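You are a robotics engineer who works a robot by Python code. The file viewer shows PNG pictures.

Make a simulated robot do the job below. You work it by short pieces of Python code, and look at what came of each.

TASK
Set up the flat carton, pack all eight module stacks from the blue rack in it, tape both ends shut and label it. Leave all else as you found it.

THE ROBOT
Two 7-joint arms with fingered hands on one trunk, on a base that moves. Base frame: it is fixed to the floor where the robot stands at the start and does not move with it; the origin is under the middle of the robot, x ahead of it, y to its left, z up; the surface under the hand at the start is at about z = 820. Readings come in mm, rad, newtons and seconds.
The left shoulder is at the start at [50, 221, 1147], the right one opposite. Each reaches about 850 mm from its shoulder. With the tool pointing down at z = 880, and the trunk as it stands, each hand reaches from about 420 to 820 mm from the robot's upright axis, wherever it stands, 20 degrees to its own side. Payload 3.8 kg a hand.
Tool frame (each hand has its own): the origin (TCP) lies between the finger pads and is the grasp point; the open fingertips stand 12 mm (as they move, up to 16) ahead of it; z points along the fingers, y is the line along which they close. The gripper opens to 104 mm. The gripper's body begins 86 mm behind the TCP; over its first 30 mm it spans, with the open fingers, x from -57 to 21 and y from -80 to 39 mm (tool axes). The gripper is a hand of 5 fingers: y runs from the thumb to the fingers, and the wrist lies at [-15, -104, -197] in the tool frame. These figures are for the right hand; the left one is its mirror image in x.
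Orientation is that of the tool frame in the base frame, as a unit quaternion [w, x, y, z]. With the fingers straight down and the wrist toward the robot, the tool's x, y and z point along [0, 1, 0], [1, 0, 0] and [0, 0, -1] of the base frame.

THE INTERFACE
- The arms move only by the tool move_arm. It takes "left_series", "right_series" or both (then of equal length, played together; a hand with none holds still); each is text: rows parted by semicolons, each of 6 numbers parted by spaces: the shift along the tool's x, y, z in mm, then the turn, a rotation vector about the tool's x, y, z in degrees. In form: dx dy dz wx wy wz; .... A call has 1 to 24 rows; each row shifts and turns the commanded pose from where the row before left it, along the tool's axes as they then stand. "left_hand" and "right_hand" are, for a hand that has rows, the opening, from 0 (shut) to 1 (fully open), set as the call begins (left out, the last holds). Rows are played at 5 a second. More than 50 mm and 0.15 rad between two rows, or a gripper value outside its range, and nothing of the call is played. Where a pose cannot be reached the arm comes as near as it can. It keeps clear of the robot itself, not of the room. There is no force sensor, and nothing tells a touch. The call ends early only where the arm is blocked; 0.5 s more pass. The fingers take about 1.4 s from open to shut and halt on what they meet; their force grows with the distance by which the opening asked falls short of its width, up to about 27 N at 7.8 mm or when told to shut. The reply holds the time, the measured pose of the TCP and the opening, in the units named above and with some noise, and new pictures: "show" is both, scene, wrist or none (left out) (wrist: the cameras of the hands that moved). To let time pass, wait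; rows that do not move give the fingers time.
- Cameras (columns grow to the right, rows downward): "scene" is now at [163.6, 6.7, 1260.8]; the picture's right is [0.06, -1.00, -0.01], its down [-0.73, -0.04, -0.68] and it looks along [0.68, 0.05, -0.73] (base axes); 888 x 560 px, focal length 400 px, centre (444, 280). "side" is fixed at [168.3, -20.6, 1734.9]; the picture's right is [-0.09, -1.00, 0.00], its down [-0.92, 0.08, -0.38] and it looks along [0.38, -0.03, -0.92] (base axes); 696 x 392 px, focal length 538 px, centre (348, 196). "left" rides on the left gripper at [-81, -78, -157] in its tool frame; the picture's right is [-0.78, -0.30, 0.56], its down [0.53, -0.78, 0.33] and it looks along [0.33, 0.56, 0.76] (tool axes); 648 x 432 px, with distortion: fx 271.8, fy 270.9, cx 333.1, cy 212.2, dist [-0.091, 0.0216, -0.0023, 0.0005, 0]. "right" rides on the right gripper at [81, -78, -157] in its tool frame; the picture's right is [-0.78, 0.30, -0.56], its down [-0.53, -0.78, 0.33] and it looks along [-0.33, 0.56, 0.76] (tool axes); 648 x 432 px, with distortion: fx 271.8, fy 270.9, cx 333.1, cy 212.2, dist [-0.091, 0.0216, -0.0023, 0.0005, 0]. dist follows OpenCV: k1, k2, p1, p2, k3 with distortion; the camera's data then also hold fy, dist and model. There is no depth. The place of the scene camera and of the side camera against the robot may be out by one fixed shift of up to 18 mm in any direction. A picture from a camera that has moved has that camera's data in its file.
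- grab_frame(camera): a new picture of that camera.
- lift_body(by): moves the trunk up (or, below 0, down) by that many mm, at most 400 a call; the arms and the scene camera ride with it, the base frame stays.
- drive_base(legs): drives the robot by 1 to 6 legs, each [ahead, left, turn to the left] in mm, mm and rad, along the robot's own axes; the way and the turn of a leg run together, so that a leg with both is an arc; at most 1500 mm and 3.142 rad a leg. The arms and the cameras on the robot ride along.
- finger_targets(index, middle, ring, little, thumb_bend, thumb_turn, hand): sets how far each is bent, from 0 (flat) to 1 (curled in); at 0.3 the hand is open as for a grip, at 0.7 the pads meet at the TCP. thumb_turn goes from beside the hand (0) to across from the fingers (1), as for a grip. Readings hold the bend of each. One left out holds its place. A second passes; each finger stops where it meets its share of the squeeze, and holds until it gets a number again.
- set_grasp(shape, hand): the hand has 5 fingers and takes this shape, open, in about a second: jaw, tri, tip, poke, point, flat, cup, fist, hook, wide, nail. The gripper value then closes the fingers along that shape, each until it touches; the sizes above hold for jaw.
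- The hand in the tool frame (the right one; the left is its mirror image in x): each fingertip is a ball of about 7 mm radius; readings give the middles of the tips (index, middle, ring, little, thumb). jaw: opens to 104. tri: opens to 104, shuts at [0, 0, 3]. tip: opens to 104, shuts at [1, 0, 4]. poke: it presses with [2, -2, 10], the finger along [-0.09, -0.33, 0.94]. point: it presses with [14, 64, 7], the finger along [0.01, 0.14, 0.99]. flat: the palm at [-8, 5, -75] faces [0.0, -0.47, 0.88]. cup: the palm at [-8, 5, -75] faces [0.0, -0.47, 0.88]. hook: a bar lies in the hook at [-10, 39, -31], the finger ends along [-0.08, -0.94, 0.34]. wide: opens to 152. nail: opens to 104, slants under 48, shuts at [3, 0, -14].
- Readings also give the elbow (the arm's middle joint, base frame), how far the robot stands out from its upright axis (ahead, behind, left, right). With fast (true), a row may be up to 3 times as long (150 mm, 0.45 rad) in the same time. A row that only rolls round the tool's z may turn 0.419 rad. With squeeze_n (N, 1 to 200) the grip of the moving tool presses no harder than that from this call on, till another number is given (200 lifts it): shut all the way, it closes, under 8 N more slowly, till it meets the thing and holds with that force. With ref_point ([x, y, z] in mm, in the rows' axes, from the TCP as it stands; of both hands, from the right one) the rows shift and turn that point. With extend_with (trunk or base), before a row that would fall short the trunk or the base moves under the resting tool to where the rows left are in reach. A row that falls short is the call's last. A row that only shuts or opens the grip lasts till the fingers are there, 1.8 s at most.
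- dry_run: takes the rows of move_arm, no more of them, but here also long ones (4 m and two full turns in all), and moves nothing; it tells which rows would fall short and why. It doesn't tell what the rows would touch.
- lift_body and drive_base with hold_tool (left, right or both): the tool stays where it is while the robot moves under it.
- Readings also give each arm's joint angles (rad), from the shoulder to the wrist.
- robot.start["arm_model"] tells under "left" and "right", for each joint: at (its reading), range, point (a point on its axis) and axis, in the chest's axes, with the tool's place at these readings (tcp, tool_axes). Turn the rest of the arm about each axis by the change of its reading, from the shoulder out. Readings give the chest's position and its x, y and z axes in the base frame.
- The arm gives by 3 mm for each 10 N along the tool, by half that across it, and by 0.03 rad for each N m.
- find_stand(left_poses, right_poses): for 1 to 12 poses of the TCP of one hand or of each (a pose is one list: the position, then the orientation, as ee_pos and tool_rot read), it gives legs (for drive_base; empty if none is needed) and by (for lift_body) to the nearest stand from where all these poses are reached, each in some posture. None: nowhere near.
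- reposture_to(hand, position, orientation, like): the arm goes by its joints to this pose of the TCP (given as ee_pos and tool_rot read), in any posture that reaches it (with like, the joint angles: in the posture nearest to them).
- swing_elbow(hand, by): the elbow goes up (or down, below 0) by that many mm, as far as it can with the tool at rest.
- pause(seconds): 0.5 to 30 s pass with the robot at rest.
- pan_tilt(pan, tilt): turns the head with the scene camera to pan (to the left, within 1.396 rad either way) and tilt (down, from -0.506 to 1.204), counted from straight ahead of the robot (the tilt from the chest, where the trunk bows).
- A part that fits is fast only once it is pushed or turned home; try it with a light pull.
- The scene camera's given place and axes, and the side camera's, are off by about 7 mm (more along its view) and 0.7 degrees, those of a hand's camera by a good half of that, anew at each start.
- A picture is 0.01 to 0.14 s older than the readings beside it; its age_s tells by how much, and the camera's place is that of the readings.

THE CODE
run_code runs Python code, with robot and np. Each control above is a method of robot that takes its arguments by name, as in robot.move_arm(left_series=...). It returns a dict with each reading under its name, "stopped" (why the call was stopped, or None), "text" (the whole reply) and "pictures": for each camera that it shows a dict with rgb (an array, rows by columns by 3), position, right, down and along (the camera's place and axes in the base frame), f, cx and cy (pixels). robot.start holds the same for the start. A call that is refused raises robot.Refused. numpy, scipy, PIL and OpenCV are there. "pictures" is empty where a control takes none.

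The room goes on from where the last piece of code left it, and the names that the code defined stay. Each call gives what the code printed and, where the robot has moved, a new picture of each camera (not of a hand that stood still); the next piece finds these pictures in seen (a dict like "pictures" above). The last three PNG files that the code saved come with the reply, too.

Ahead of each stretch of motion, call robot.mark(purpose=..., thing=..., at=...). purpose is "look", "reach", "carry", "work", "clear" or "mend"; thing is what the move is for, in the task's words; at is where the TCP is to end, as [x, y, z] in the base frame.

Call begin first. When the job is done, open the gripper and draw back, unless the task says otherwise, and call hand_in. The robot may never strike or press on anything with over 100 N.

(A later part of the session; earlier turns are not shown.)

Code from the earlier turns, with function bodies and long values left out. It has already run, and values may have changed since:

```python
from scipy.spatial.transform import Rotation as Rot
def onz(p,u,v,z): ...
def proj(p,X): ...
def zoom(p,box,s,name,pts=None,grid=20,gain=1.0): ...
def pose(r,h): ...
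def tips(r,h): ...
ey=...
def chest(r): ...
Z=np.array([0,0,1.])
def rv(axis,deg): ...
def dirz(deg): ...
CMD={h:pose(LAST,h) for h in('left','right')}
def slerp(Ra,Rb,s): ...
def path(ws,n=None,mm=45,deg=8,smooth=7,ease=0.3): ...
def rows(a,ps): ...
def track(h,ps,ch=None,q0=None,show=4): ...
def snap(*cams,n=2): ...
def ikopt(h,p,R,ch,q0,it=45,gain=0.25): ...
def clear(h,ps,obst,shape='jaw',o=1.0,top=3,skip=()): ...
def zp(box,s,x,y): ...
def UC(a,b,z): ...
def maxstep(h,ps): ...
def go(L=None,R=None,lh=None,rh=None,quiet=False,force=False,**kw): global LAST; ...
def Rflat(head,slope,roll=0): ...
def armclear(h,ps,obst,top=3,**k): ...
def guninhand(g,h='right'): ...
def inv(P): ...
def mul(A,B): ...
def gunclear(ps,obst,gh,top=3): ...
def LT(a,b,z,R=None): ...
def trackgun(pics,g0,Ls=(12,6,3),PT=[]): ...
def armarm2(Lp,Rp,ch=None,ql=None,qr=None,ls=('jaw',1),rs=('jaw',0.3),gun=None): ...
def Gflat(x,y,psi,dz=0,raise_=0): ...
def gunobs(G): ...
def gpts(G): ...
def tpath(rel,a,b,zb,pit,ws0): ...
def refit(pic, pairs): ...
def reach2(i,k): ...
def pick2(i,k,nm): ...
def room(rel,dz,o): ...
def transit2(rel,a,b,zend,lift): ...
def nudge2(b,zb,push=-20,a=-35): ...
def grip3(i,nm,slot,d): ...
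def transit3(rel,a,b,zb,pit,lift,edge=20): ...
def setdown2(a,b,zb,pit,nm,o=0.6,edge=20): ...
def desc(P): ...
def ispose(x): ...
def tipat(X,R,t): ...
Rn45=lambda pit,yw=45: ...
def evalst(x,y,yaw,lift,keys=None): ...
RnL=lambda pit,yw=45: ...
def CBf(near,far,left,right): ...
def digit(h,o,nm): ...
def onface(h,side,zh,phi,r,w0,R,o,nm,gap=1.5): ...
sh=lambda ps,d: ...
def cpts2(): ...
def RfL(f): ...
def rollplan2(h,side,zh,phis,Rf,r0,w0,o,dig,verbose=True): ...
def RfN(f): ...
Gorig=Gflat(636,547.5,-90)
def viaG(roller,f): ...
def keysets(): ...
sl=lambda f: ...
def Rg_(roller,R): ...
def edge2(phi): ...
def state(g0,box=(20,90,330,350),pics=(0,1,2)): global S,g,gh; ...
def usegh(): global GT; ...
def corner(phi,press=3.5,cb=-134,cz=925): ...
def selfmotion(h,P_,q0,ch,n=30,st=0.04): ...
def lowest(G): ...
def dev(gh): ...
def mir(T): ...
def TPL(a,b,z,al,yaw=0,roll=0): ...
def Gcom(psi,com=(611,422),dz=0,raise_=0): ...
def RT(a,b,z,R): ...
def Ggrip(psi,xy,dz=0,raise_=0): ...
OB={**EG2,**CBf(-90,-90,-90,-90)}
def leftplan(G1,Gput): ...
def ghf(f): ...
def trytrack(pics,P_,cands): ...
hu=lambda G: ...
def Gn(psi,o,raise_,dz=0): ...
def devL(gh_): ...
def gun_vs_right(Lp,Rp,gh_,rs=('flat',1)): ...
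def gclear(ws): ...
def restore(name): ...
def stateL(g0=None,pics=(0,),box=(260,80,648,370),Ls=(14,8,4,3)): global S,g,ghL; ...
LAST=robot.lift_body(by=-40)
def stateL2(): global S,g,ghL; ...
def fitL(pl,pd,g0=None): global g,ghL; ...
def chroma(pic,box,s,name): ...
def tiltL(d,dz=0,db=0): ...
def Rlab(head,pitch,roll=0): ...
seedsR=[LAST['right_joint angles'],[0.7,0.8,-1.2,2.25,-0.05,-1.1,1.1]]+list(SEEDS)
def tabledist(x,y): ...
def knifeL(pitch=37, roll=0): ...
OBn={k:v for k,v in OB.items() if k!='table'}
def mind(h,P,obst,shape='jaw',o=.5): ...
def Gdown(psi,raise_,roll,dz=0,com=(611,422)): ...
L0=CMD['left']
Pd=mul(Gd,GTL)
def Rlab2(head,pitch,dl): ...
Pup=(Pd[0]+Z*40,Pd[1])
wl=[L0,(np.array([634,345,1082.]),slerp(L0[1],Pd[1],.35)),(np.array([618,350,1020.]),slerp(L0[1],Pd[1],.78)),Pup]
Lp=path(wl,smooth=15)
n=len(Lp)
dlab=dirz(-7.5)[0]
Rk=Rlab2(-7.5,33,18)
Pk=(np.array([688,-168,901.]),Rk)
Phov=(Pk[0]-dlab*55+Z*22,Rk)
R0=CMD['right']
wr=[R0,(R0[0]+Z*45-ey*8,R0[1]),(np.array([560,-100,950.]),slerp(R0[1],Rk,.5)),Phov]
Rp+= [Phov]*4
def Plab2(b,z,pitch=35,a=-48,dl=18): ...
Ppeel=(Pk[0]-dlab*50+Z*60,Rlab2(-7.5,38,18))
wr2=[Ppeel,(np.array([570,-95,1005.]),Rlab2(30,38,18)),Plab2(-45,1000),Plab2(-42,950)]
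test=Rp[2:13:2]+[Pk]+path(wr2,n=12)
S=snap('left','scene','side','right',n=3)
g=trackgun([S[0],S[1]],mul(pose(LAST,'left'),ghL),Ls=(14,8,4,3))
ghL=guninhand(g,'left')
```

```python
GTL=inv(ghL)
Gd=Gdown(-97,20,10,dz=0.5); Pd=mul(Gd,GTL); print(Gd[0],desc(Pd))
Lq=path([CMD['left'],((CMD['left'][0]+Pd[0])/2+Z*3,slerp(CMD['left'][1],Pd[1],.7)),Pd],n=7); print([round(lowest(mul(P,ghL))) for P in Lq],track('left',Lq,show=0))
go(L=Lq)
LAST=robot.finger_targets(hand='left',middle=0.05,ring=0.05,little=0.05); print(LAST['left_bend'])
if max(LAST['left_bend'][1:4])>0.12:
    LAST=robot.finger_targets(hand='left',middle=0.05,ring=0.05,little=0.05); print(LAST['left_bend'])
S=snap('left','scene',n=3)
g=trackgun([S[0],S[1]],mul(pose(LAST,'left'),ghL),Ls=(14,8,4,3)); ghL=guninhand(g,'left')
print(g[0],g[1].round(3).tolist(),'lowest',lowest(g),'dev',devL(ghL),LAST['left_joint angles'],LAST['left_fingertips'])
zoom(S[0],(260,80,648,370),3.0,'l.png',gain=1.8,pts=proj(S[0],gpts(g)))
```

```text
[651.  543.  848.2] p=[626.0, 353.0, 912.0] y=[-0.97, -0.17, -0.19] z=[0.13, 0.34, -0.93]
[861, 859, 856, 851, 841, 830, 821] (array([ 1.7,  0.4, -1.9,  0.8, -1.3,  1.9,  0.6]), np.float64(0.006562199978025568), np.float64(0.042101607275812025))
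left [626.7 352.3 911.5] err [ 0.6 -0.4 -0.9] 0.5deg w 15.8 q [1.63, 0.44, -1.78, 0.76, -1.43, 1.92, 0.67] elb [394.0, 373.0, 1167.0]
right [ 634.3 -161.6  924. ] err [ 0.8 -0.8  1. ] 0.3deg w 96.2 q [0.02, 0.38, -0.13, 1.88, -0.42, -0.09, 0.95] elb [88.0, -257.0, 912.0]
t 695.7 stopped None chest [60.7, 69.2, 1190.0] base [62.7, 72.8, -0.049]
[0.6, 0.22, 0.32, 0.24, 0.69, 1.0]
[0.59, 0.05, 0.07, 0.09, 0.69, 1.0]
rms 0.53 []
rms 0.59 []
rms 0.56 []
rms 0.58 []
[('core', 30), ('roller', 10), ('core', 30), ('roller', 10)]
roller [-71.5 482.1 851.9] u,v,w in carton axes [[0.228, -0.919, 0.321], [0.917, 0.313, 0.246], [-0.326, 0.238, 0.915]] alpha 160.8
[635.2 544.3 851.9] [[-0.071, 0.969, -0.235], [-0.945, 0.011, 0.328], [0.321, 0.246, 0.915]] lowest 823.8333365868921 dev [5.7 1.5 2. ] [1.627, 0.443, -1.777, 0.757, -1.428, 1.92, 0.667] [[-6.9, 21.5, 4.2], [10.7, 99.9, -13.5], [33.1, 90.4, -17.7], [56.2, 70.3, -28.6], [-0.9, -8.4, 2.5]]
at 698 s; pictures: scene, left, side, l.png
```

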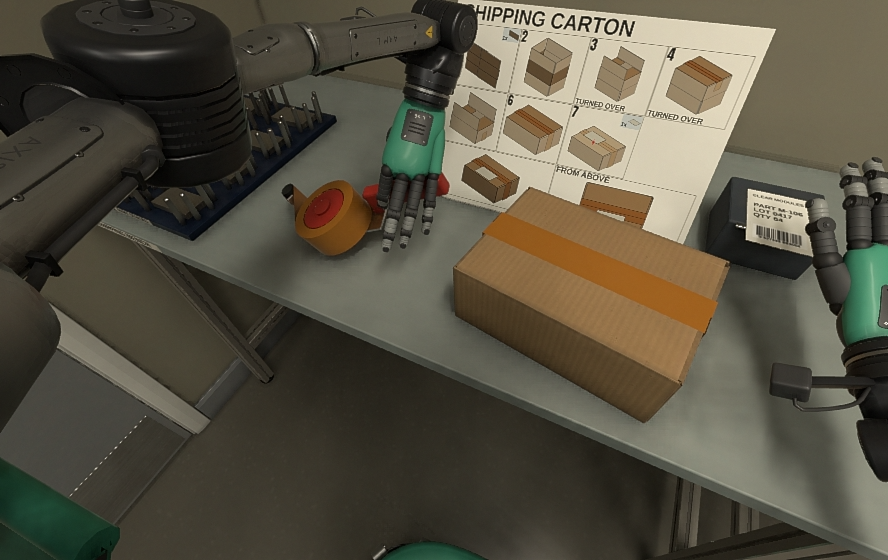

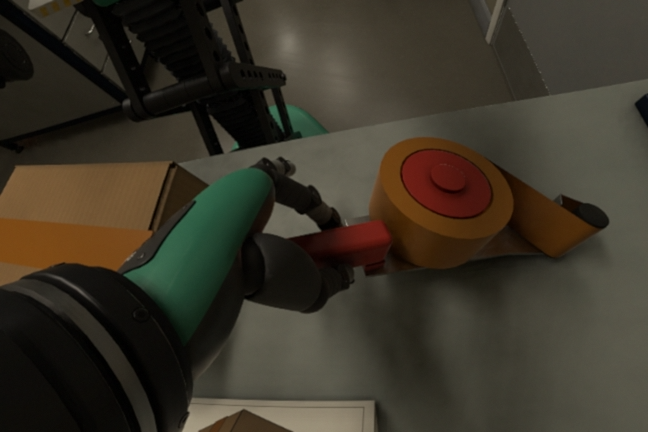

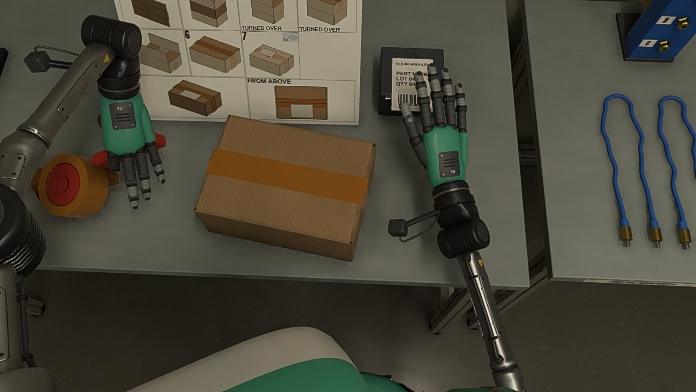

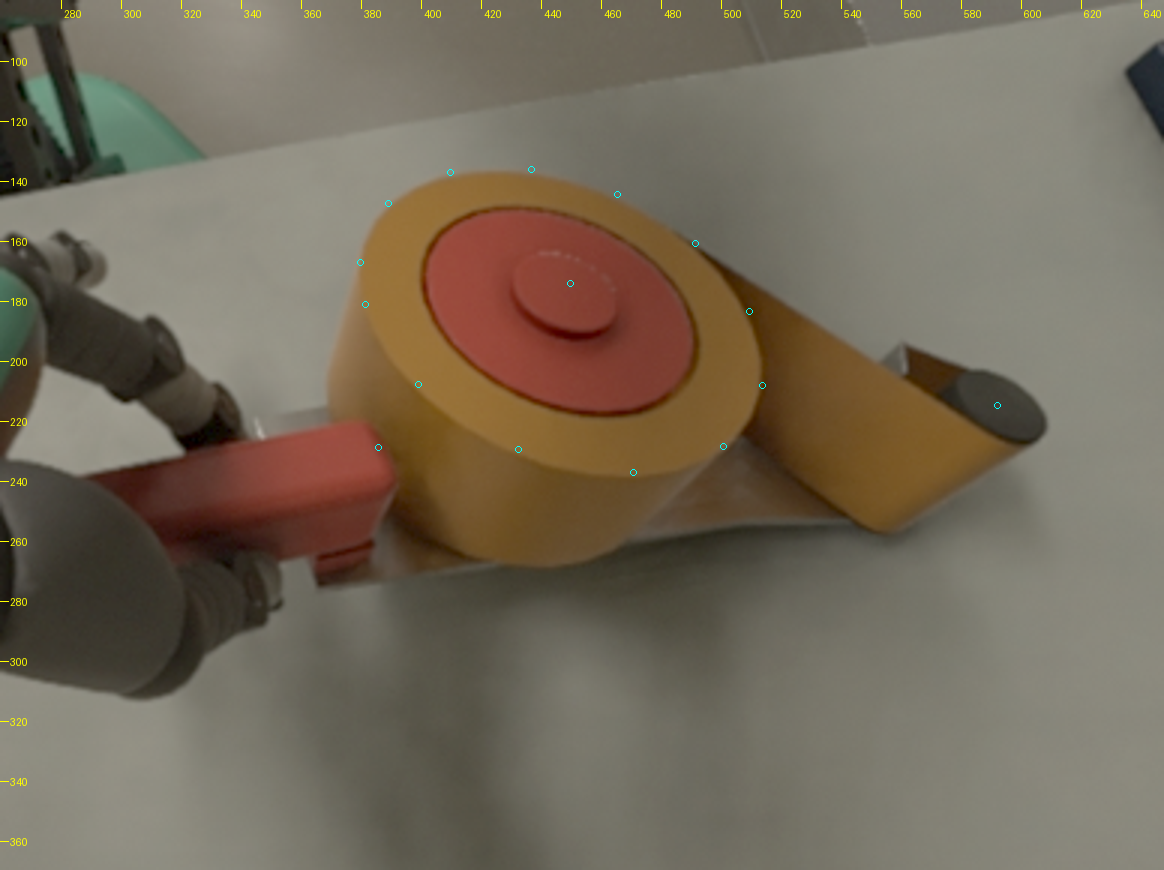

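```python
T=tips(LAST,'left'); mid=(T[0]+T[4])/2; mg=(mid-g[0])@g[1]; print('pinch in gun',mg.round(1),[((t-g[0])@g[1]).round(1) for t in (T[0],T[4])])
Pn=pose(LAST,'left'); mt=(mid-Pn[0])@Pn[1]
Gf=Gflat(635.5,546,-93.5,0.8)
Rfl=Gf[1]@g[1].T@Pn[1]   # hand if it stayed rigid with the gun
hh=hu(Gf); hv=np.cross(Z,hh)
for pit,rol in[(-20,10),(-20,7),(-16,8),(-22,8)]:
    R=rv(hh,rol)@rv(hv,pit)@Rfl; P=(Gf[0]+Gf[1]@mg-R@mt,R)
    F=np.array([P[0]+R@np.array(t) for t in LAST['left_fingertips']])
    b=ikopt('left',*P,chest(LAST),LAST['left_joint angles'])
    print(pit,rol,desc(P),F[:,2].round(),np.round(b[0],2),round(b[1],2),mind('left',P,OBn,'jaw',.5),np.degrees(Rot.from_matrix(R@Pn[1].T).as_rotvec()).round())
    print(robot.dry_run(left_series=rows(CMD['left'],path([CMD['left'],P],n=4)))['text'].split('\n')[0])
```

```text
pinch in gun [196.8  -3.2  -6.4] [array([196.4, -18.4,  -5.3]), array([197.1,  12.1,  -7.5])]
-20 10 p=[627.0, 346.0, 847.0] y=[-0.98, -0.11, -0.17] z=[0.12, 0.35, -0.93] [842. 839. 837. 843. 847.] [ 1.6  0.3 -2.   0.5 -1.3  1.8  0.5] 0.2 (70, 'leftW') [ 1.  2. -4.]
every row is in reach
-20 7 p=[627.0, 346.0, 847.0] y=[-0.99, -0.11, -0.12] z=[0.08, 0.35, -0.94] [843. 844. 842. 847. 846.] [ 1.5  0.1 -1.9  0.2 -1.4  1.9  0.3] 0.11 (70, 'sign') [ 0.  5. -4.]
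every row is in reach
-16 8 p=[627.0, 346.0, 847.0] y=[-0.98, -0.11, -0.14] z=[0.08, 0.41, -0.91] [843. 841. 837. 841. 846.] [ 1.5  0.1 -1.9  0.2 -1.5  1.9  0.4] 0.12 (67, 'leftW') [ 4.  4. -3.]
left hand would fall short: row 4 (row 4: the arm is stretched; short by 4.0 mm and 0.0 rad; the last pose is in reach with the trunk moved by -100.0 mm; with extend_with the robot looks for a place from which the rows are in reach)
-22 8 p=[627.0, 346.0, 847.0] y=[-0.99, -0.11, -0.14] z=[0.1, 0.31, -0.94] [842. 843. 842. 848. 846.] [ 1.5  0.2 -1.9  0.4 -1.3  1.9  0.4] 0.16 (73, 'leftW') [-1.  4. -4.]
every row is in reach
at 698 s; pictures: scene, side
```

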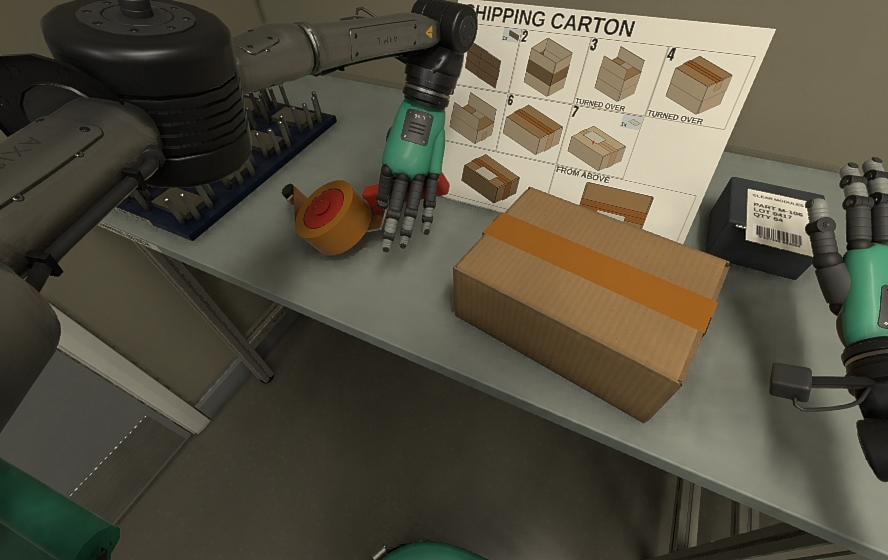

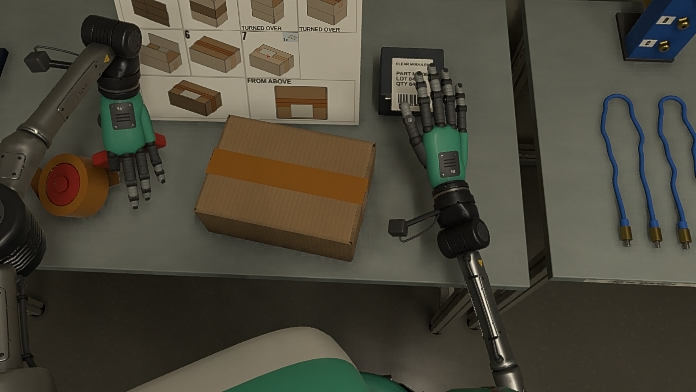

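```python
R=rv(hh,9)@rv(hv,-21)@Rfl; Pf=(Gf[0]+Gf[1]@mg-R@mt+Z*1.0,R)
Lq=path([CMD['left'],((CMD['left'][0]+Pf[0])/2+np.array([0,-2,0]),slerp(CMD['left'][1],R,.5)),Pf],n=5,ease=0.6)
go(L=Lq)
S=snap('left','scene','side',n=3)
g=trytrack([S[0],S[1]],(np.zeros(3),np.eye(3)),[Gf,Gflat(635.5,546,-93.5,2,2)]); g=trackgun(S,g,Ls=(6,4,3))
print(g[0],g[1].round(3).tolist(),'lowest',lowest(g),LAST['left_bend'],LAST['left_joint angles'],tips(LAST,'left').round())
zoom(S[0],(260,80,648,370),3.0,'l.png',gain=1.8,pts=proj(S[0],gpts(g)))
```

```text
left [625.8 345.4 848.8] err [-1.2 -0.3  0.5] 0.4deg w 15.1 q [1.49, 0.28, -1.82, 0.48, -1.46, 1.86, 0.49] elb [397.0, 327.0, 1134.0]
right [ 633.6 -163.3  924.3] err [ 0.1 -2.5  1.3] 0.3deg w 96.2 q [0.01, 0.37, -0.13, 1.87, -0.42, -0.09, 0.94] elb [88.0, -255.0, 916.0]
t 699.5 stopped None chest [60.4, 69.3, 1193.4] base [62.8, 72.8, -0.049]
core pts 7
rms 2.43 []
rms 0.76 []
rms 0.91 []
rms 0.81 []
[('core', 26), ('core', 30)]
roller [-72.4 495.3 848. ] u,v,w in carton axes [[0.446, -0.893, 0.064], [0.89, 0.45, 0.079], [-0.099, 0.021, 0.995]] alpha 175.9
rms 0.72 []
rms 0.72 []
rms 0.71 []
[('core', 26), ('core', 30), ('core', 6)]
roller [-71.6 495.3 848.3] u,v,w in carton axes [[0.44, -0.896, 0.064], [0.892, 0.444, 0.083], [-0.103, 0.02, 0.994]] alpha 175.9
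[639.2 556.9 848.3] [[0.138, 0.986, -0.092], [-0.988, 0.143, 0.052], [0.064, 0.083, 0.994]] lowest 816.0847652868321 [0.59, 0.05, 0.05, 0.06, 0.65, 1.0] [1.494, 0.276, -1.815, 0.482, -1.464, 1.857, 0.487] [[604. 354. 845.]
 [528. 320. 842.]
 [538. 300. 842.]
 [560. 275. 850.]
 [633. 345. 847.]]
at 699 s; pictures: scene, left, side, l.png
```

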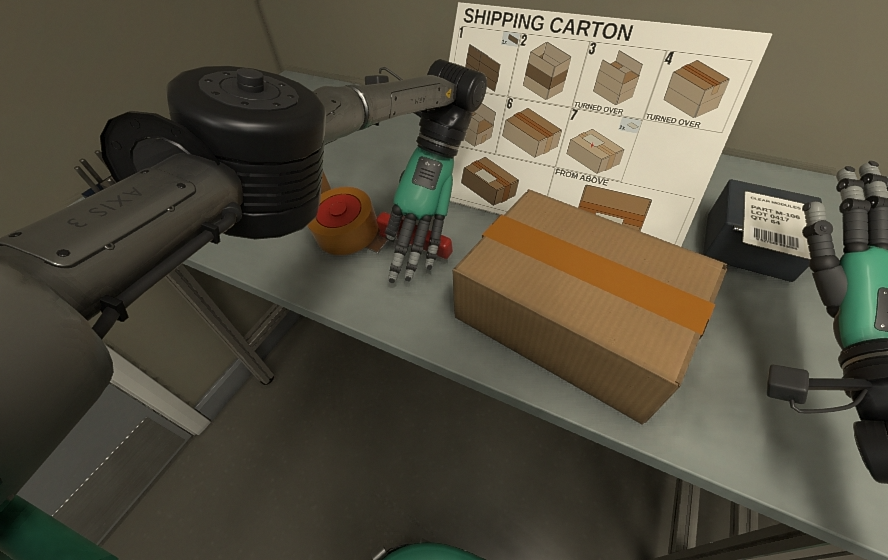

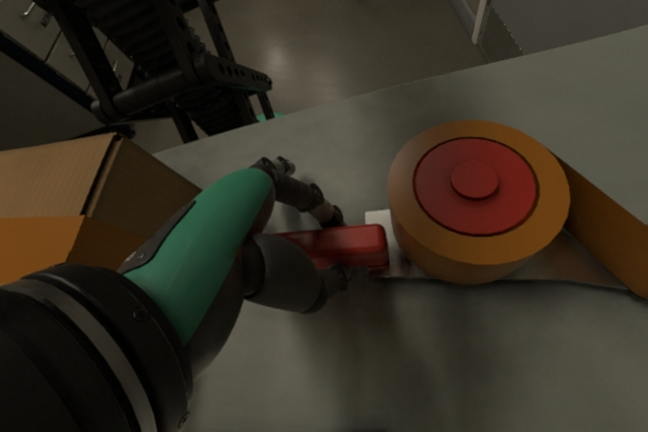

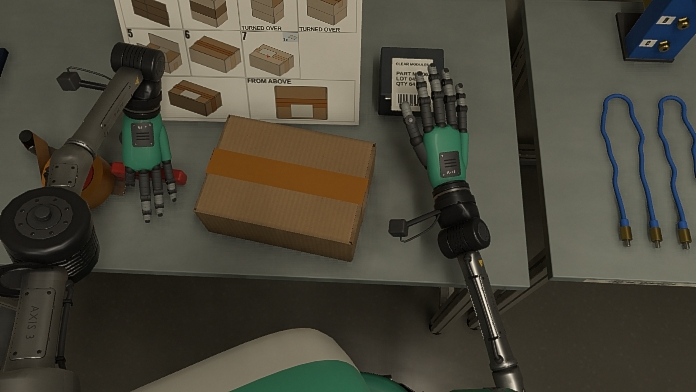

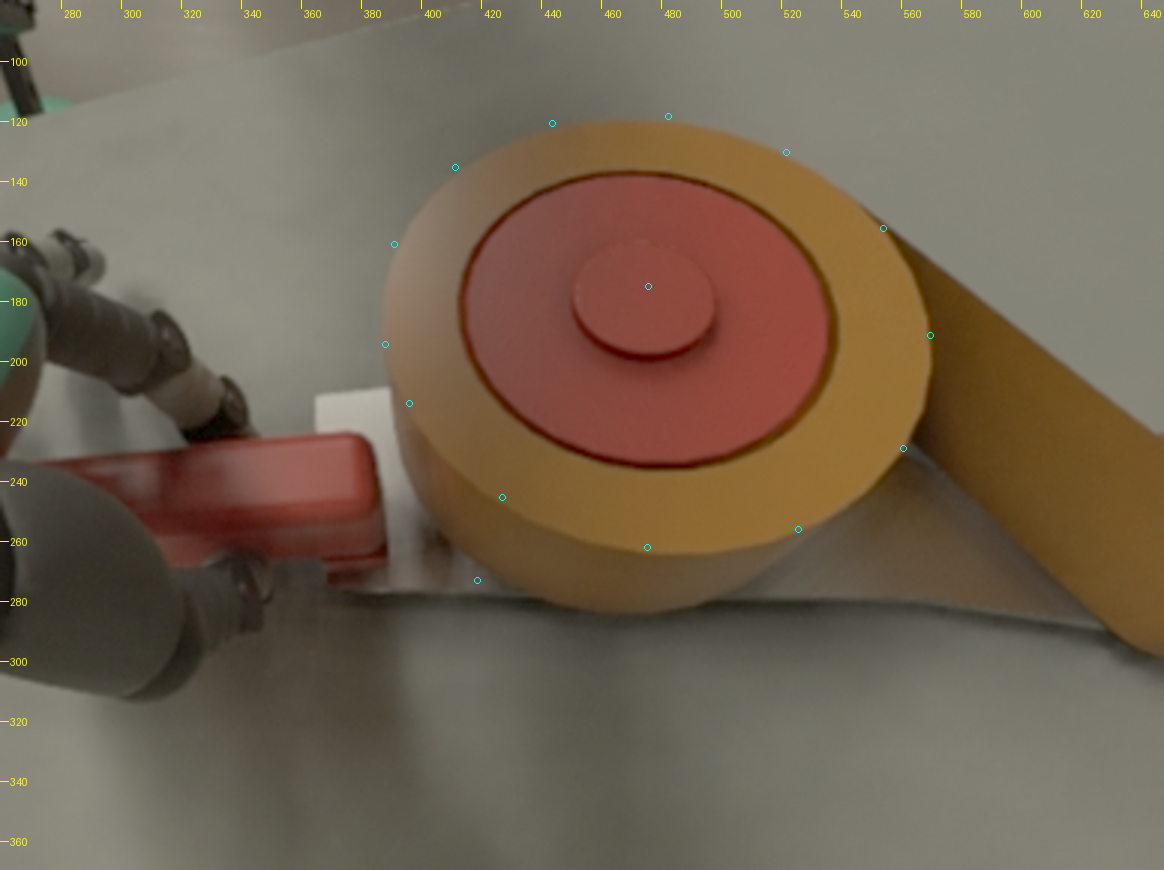

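```python
robot.mark(purpose='clear',thing='tape gun',at=[float(x) for x in (Pf[0]+Z*120).round()])
LAST=robot.finger_targets(hand='left',index=0.35,thumb_bend=0.4); print(LAST['left_bend'],tips(LAST,'left').round())
S=snap('left','scene','side',n=3)
zoom(S[0],(260,80,648,370),3.0,'l.png',gain=1.8,pts=proj(S[0],gpts(Gf)))
ch=chest(LAST)
for head in(-30,-50,-70,-90):
    for sl_ in(8,20):
        out=[]
        for b in(50,-50):
            P=LT(-48,b,930,Rflat(head,sl_,0)); r_=max((ikopt('left',*P,ch,s) for s in([0.2,1.0,-0.4,2.2,-1.7,0.9,2.6],[1.3,1.2,-1.6,2,-0.5,0.8,1.0])),key=lambda x:x[1]); out.append('%.2f %s'%(r_[1],np.round(r_[0],1).tolist()))
        print(head,sl_,out)
```

```text
[0.35, 0.05, 0.05, 0.03, 0.33, 1.0] [[574. 348. 838.]
 [529. 321. 841.]
 [539. 301. 841.]
 [558. 279. 850.]
 [675. 352. 853.]]
-30 8 ['0.17 [1.6, 1.4, -2.1, 2.3, 0.2, -0.3, 1.0]', '0.09 [1.3, 1.1, -1.9, 2.4, 0.0, -0.6, 1.2]']
-30 20 ['0.12 [-0.1, 0.3, 0.0, 2.4, -2.4, 1.5, 2.7]', '0.06 [1.1, 1.1, -1.5, 2.5, 0.6, -0.9, 0.8]']
-50 8 ['0.45 [1.2, 1.4, -1.5, 2.1, -1.0, 0.4, 2.0]', '0.30 [0.1, 0.7, -0.3, 2.2, -2.0, 1.0, 2.5]']
-50 20 ['0.38 [1.4, 1.4, -1.6, 2.1, -1.4, 0.6, 2.5]', '0.26 [0.2, 0.5, -0.3, 2.3, -2.2, 1.4, 2.7]']
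-70 8 ['0.80 [1.2, 1.2, -1.5, 1.7, -0.7, 0.9, 1.7]', '0.62 [1.2, 1.1, -1.5, 1.9, -0.9, 0.6, 1.9]']
-70 20 ['0.71 [1.3, 1.2, -1.5, 1.8, -1.0, 0.9, 2.0]', '0.55 [1.4, 1.0, -1.6, 2.0, -1.2, 0.8, 2.3]']
-90 8 ['0.72 [1.3, 0.9, -1.5, 1.3, -0.7, 1.3, 1.4]', '0.93 [1.3, 0.8, -1.5, 1.5, -0.8, 1.1, 1.6]']
-90 20 ['0.75 [1.4, 0.9, -1.6, 1.4, -0.9, 1.3, 1.6]', '0.90 [1.4, 0.8, -1.6, 1.6, -1.0, 1.1, 1.8]']
at 701 s; pictures: scene, left, side, l.png
```

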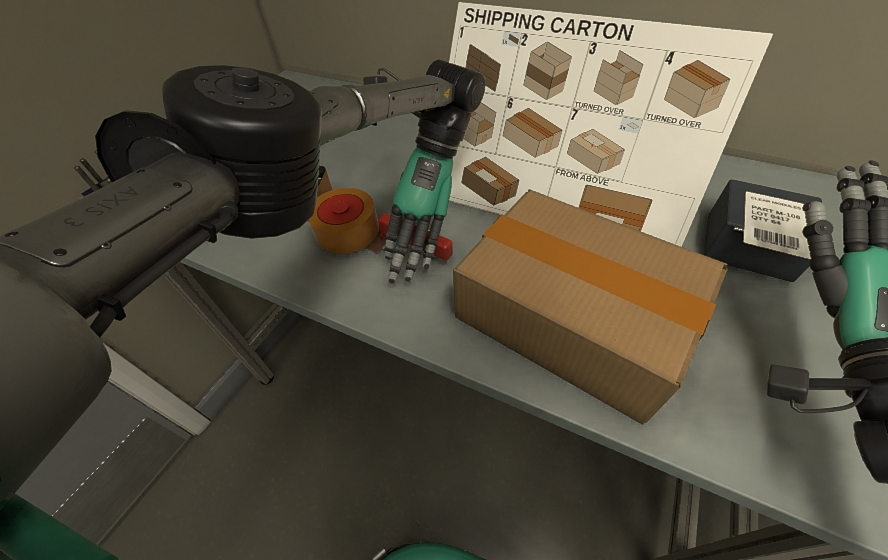

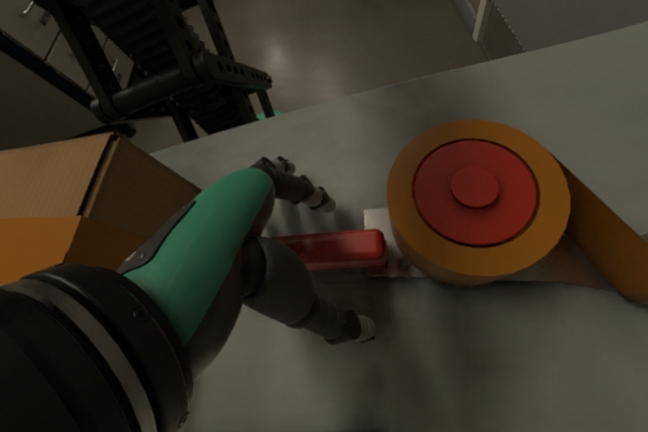

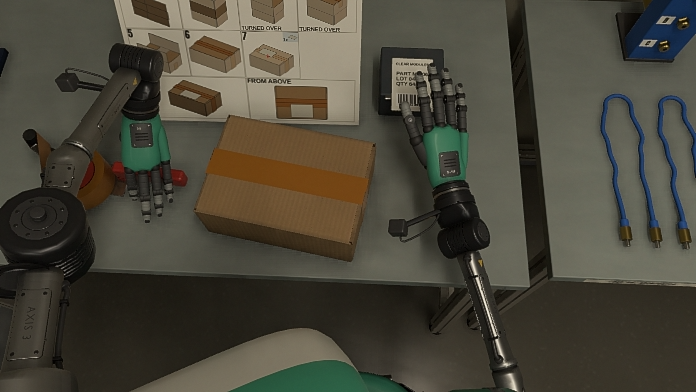

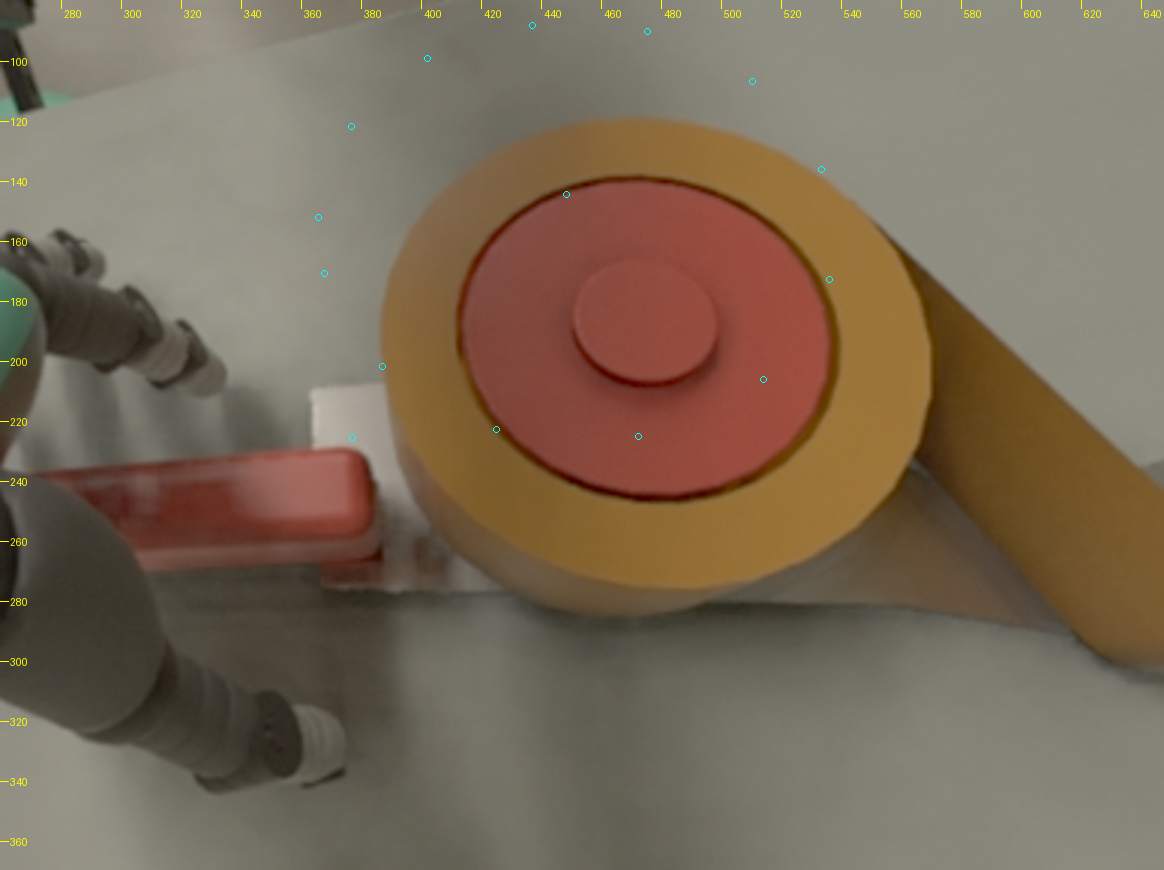

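```python
RL=Rflat(-75,20,0); Lh=LT(-48,125,985,RL); L0=CMD['left']
wl=[L0,(L0[0]+np.array([-6,0,65]),L0[1]),((L0[0]+Lh[0])/2+np.array([-10,10,75]),slerp(L0[1],RL,.45)),Lh]
Lp=path(wl,smooth=12); print(len(Lp),desc(Lh),track('left',Lp,show=3))
OBg={**OB,**gunobs(Gflat(648,548,-92))}
clear('left',Lp[2:],OBg,'jaw',.9,top=4); clear('left',Lp[2:],OBg,'flat',1,top=4); armclear('left',Lp,OBg)
print(robot.dry_run(left_series=rows(CMD['left'],Lp))['text'])
```

```text
left 0 [624.4 345.7 876.5] [1.55, 0.35, -1.81, 0.62, -1.45, 1.89, 0.55] e 0 0 elb [ 395.  348. 1149.] wr [ 707.  277. 1073.]
left 3 [602.  340.6 937.9] [1.66, 0.54, -1.73, 0.86, -1.27, 1.95, 0.86] e 0 0 elb [ 382.  400. 1180.] wr [ 696.  312. 1139.]
left 6 [575.3 332.4 969.9] [1.69, 0.76, -1.66, 1.08, -1.05, 1.84, 1.22] e 0 0 elb [ 351.  456. 1190.] wr [ 667.  364. 1172.]
left 9 [558.3 317.3 962.3] [1.64, 0.96, -1.61, 1.3, -0.91, 1.58, 1.51] e 0 0 elb [ 313.  501. 1181.] wr [ 626.  403. 1157.]
left 12 [544.8 303.8 952.3] [1.57, 1.15, -1.59, 1.52, -0.85, 1.3, 1.71] e 0 0 elb [ 269.  534. 1173.] wr [ 578.  426. 1136.]
left 13 [541.2 300.2 949.7] [1.55, 1.19, -1.58, 1.58, -0.84, 1.21, 1.76] e 0 0 elb [ 257.  542. 1172.] wr [ 564.  430. 1130.]
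14 p=[541.0, 300.0, 950.0] y=[-0.06, -0.99, 0.14] z=[-0.01, -0.14, -0.99] (array([ 1.5,  1.2, -1.6,  1.6, -0.8,  1.2,  1.8]), np.float64(0.007122530830092195), np.float64(0.05275315660007229))
left clear: [((41, 'idx', 11), 'leftF'), ((41, 'idx', 11), 'leftW'), ((41, 'idx', 11), 'nearW'), ((42, 'idx', 11), 'nearF')]
left clear: [((46, 'ring', 2), 'nearW'), ((47, 'ring', 2), 'leftF'), ((47, 'ring', 2), 'leftW'), ((49, 'ring', 2), 'nearF')]
left arm clear: [((105, 9, 0), 'sign'), ((140, 9, 0), 'farW'), ((142, 9, 0), 'farF')]
every row is in reach
left fingertips at the last pose, as now bent (base frame): [[532.0, 248.0, 953.0], [547.0, 203.0, 976.0], [568.0, 210.0, 980.0], [589.0, 229.0, 992.0], [544.0, 348.0, 939.0]]
at 701 s; pictures: scene, side
```

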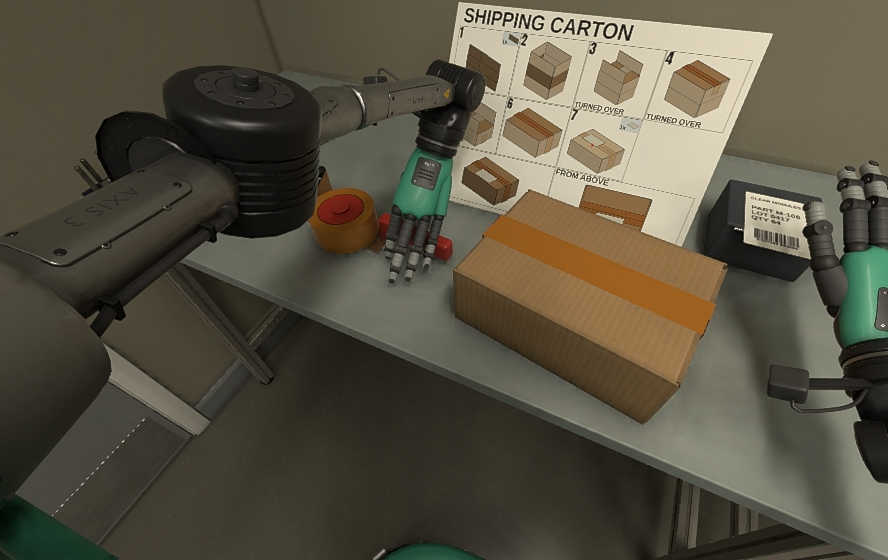

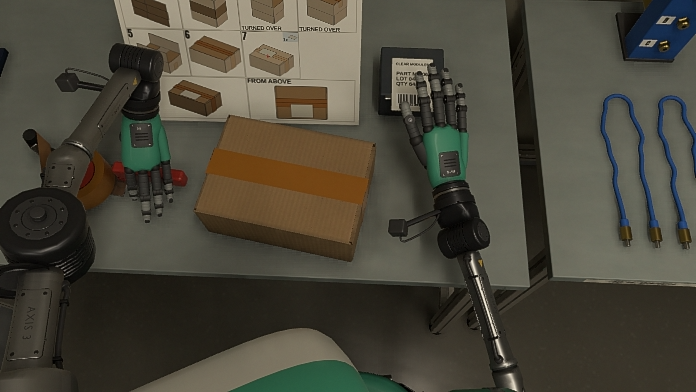

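```python
robot.mark(purpose='clear',thing='tape gun',at=[float(x) for x in Lh[0].round()])
go(L=Lp)
robot.mark(purpose='reach',thing='label',at=[float(x) for x in Pk[0].round()])
LAST=robot.set_grasp(shape='flat',hand='left')
LAST=robot.set_grasp(shape='tri',hand='right')
print(LAST['right_bend'],LAST['right_fingertips'],tips(LAST,'right').round(),LAST['left_bend'])
S=snap('right','scene','side','left',n=4)
zoom(S[0],(220,200,400,380),6,'r.png',gain=1.8,grid=10)
zoom(S[2],(0,60,300,260),4,'d.png',gain=1.3,pts=proj(S[2],gpts(Gorig)))
zoom(S[1],(200,100,520,330),3.6,'s.png',gain=1.3,pts=proj(S[1],gpts(Gorig)))
```

```text
left [542.  300.7 949.6] err [ 0.8  0.5 -0.1] 0.3deg w 90.2 q [1.48, 1.19, -1.5, 1.58, -0.86, 1.23, 1.77] elb [257.0, 543.0, 1167.0]
right [ 633.6 -160.8  923.2] err [0.1 0.  0.2] 0.3deg w 96.2 q [0.01, 0.37, -0.13, 1.88, -0.42, -0.09, 0.94] elb [90.0, -256.0, 916.0]
t 704.0 stopped None chest [59.9, 69.3, 1191.9] base [62.7, 72.8, -0.049]
[0.28, 0.29, 0.93, 0.92, 0.32, 0.91] [[9.5, 62.3, 2.4], [-9.1, 60.0, 3.6], [-24.6, -6.6, -52.2], [-39.1, -9.2, -55.8], [8.9, -52.8, 4.5]] [[ 668. -155.  976.]
 [ 670. -173.  970.]
 [ 590. -195.  940.]
 [ 588. -209.  937.]
 [ 608. -148.  878.]] [0.0, 0.0, 0.0, 0.02, 0.7, 0.0]
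at 706 s; pictures: scene, left, side, r.png, d.png, s.png
```

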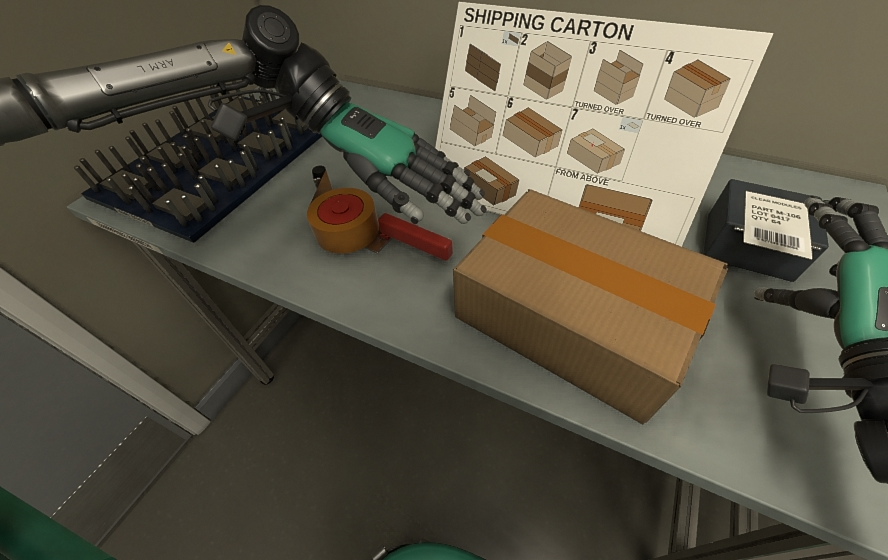

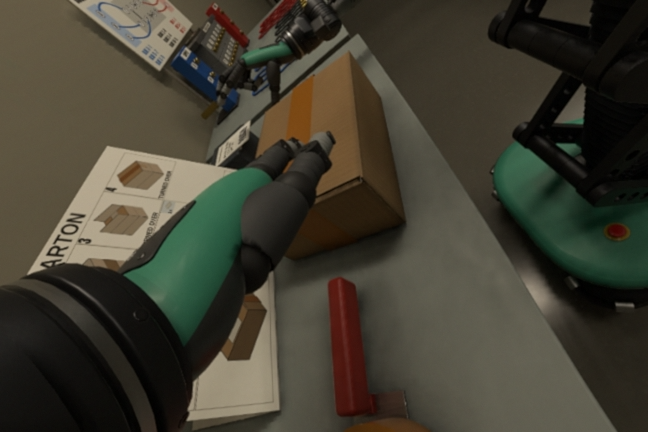

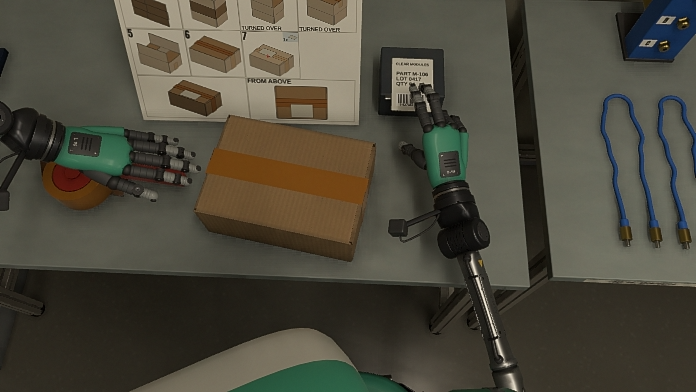

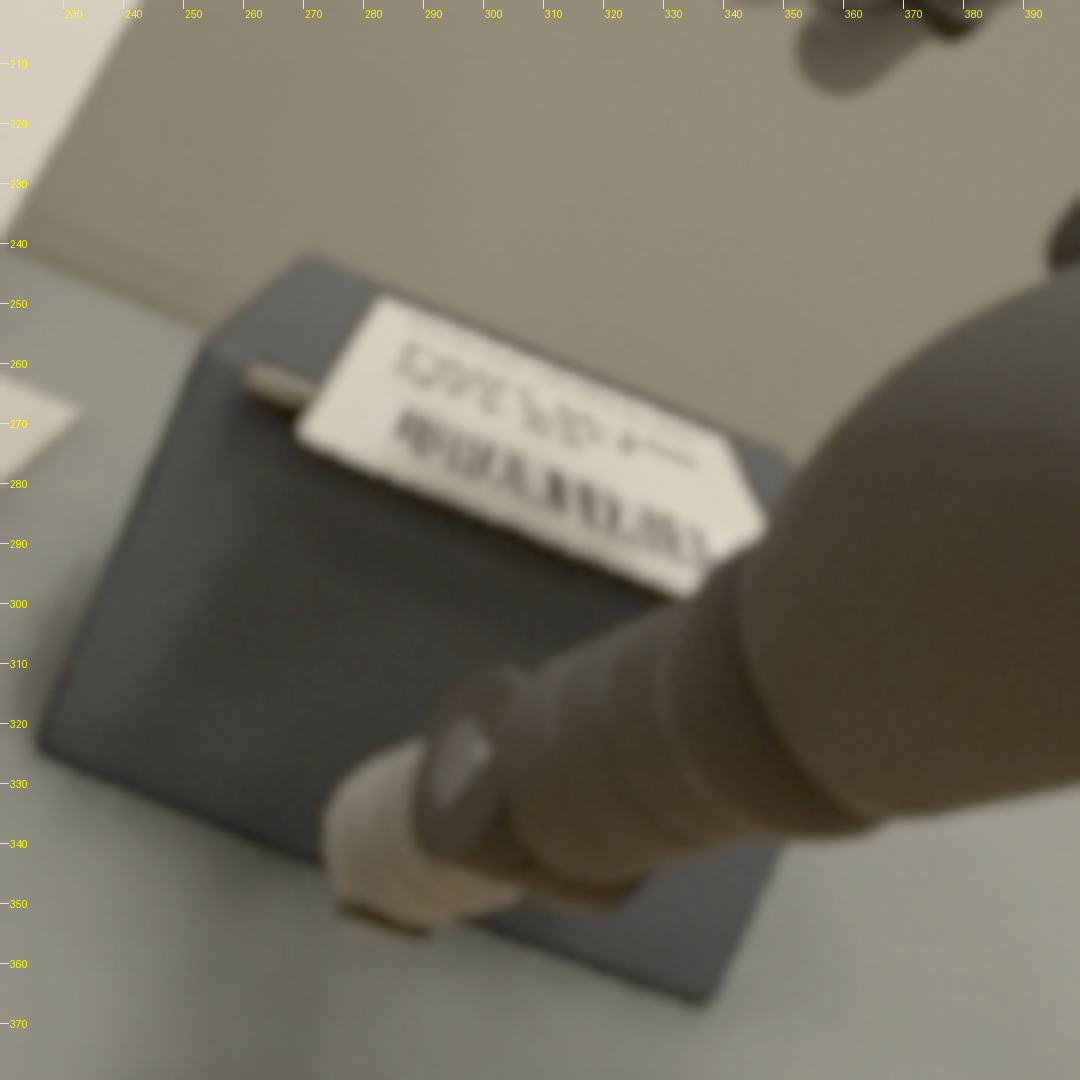

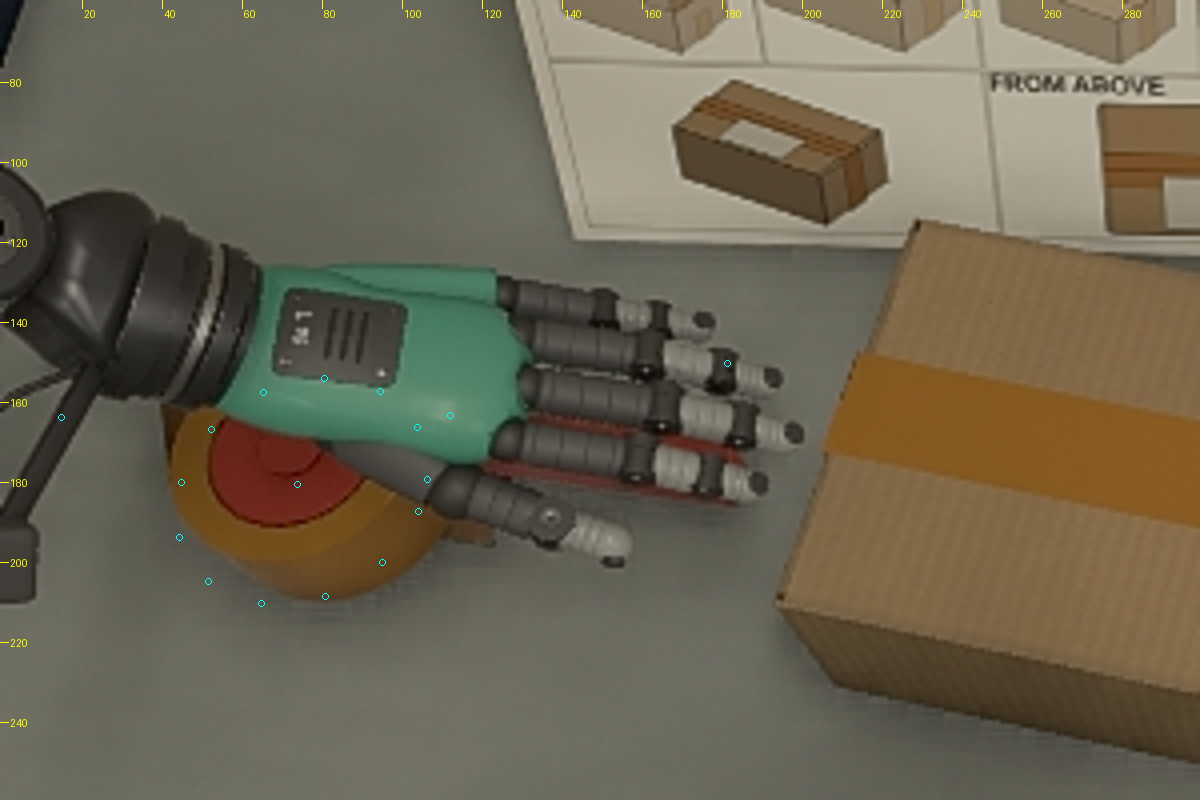

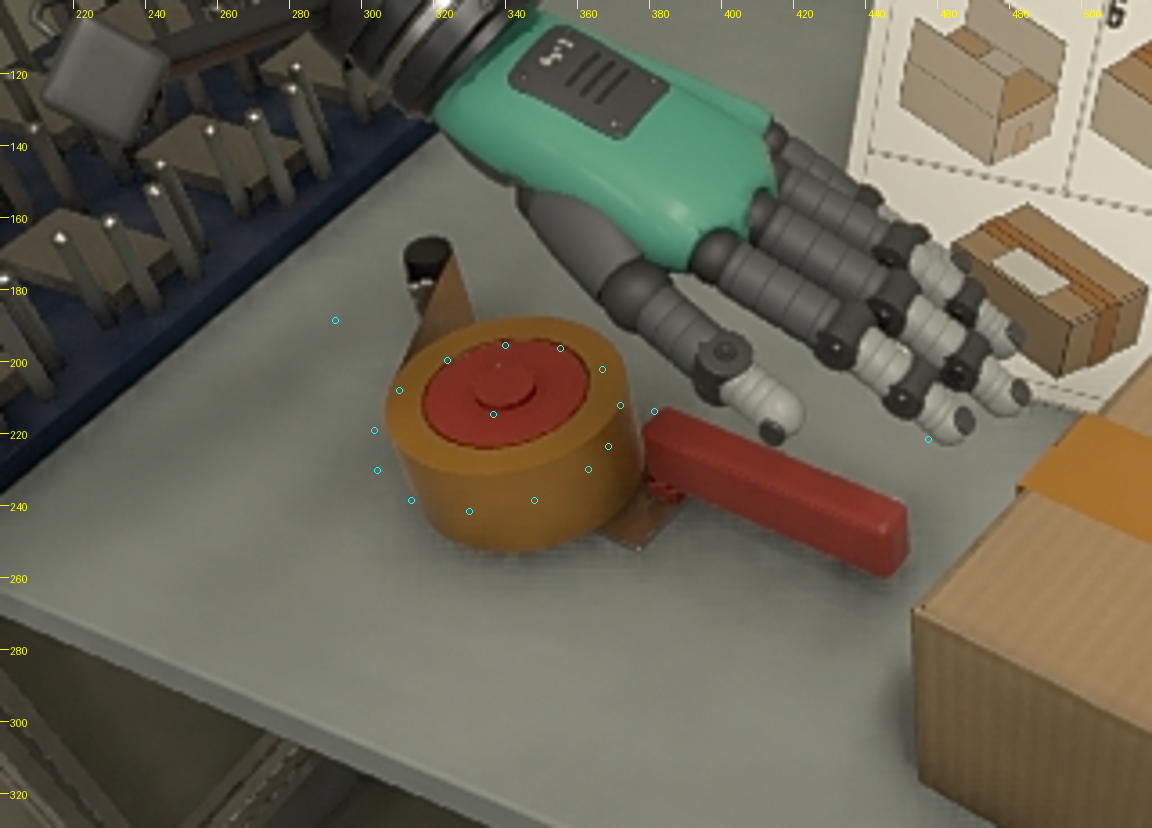

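```python
bx=(200,100,520,330)
Xr=onz(S[1],*zp(bx,3.6,428,248),875); Xc=onz(S[1],*zp(bx,3.6,503,380),882); Xh=onz(S[1],*zp(bx,3.6,897,516),866); Xh0=onz(S[1],*zp(bx,3.6,657,420),866)
print(Xr,Xc,Xh,Xh0)
d=Xc-Xr; ps_=np.degrees(np.arctan2(d[1],d[0]))+np.degrees(np.arctan2(44,110.7)); print('psi',ps_)
gn=trackgun([S[1]],Gflat(Xr[0],Xr[1],ps_),Ls=(8,4,3)); print(gn[0],gn[1].round(3).tolist())
gn=Gflat(Xr[0],Xr[1],ps_)
for nm,X in[('roller',(0,0,0)),('roll',(110.7,-44,0)),('com',(125,-25,0)),('grip0',(168,-8,0)),('gripmid',(230,0,0)),('end',(291,8,0))]:
    X=np.array(X,float); a=gn[0]+gn[1]@X; b=Gorig[0]+Gorig[1]@X; print(nm,a.round(),b.round(),np.linalg.norm(a-b).round())
p0=robot.start['pictures']; print(p0.keys())
zoom(p0['side'],(0,60,300,260),4,'d.png',gain=1.3,pts=proj(p0['side'],gpts(Gorig)))
zoom(S[1],bx,3.6,'s.png',gain=1.3,pts=proj(S[1],gpts(gn)))
```

```text
[698.8 533.9 875. ] [611.9 442.6 882. ] [595.5 254.4 866. ] [622.3 375.5 866. ]
psi -111.92340591395521
rms 0.37 []
rms 0.32 []
rms 0.3 []
[('core', 30), ('roller', 10)]
roller [ -6.3 496.7 845. ] u,v,w in carton axes [[-0.05, -0.999, -0.013], [0.999, -0.05, 0.007], [-0.008, -0.013, 1.0]] alpha -179.2
[701.7 537.8 845. ] [[-0.359, 0.933, -0.011], [-0.933, -0.359, -0.01], [-0.013, 0.007, 1.0]]
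roller [699. 534. 850.] [636. 548. 850.] 64.0
roll [617. 448. 850.] [592. 437. 850.] 27.0
com [629. 427. 850.] [611. 422. 850.] 19.0
grip0 [629. 381. 850.] [628. 380. 850.] 2.0
gripmid [613. 321. 850.] [636. 318. 850.] 23.0
end [598. 261. 850.] [644. 256. 850.] 47.0
dict_keys(['scene', 'right', 'left', 'side'])
at 706 s; pictures: d.png, s.png
```

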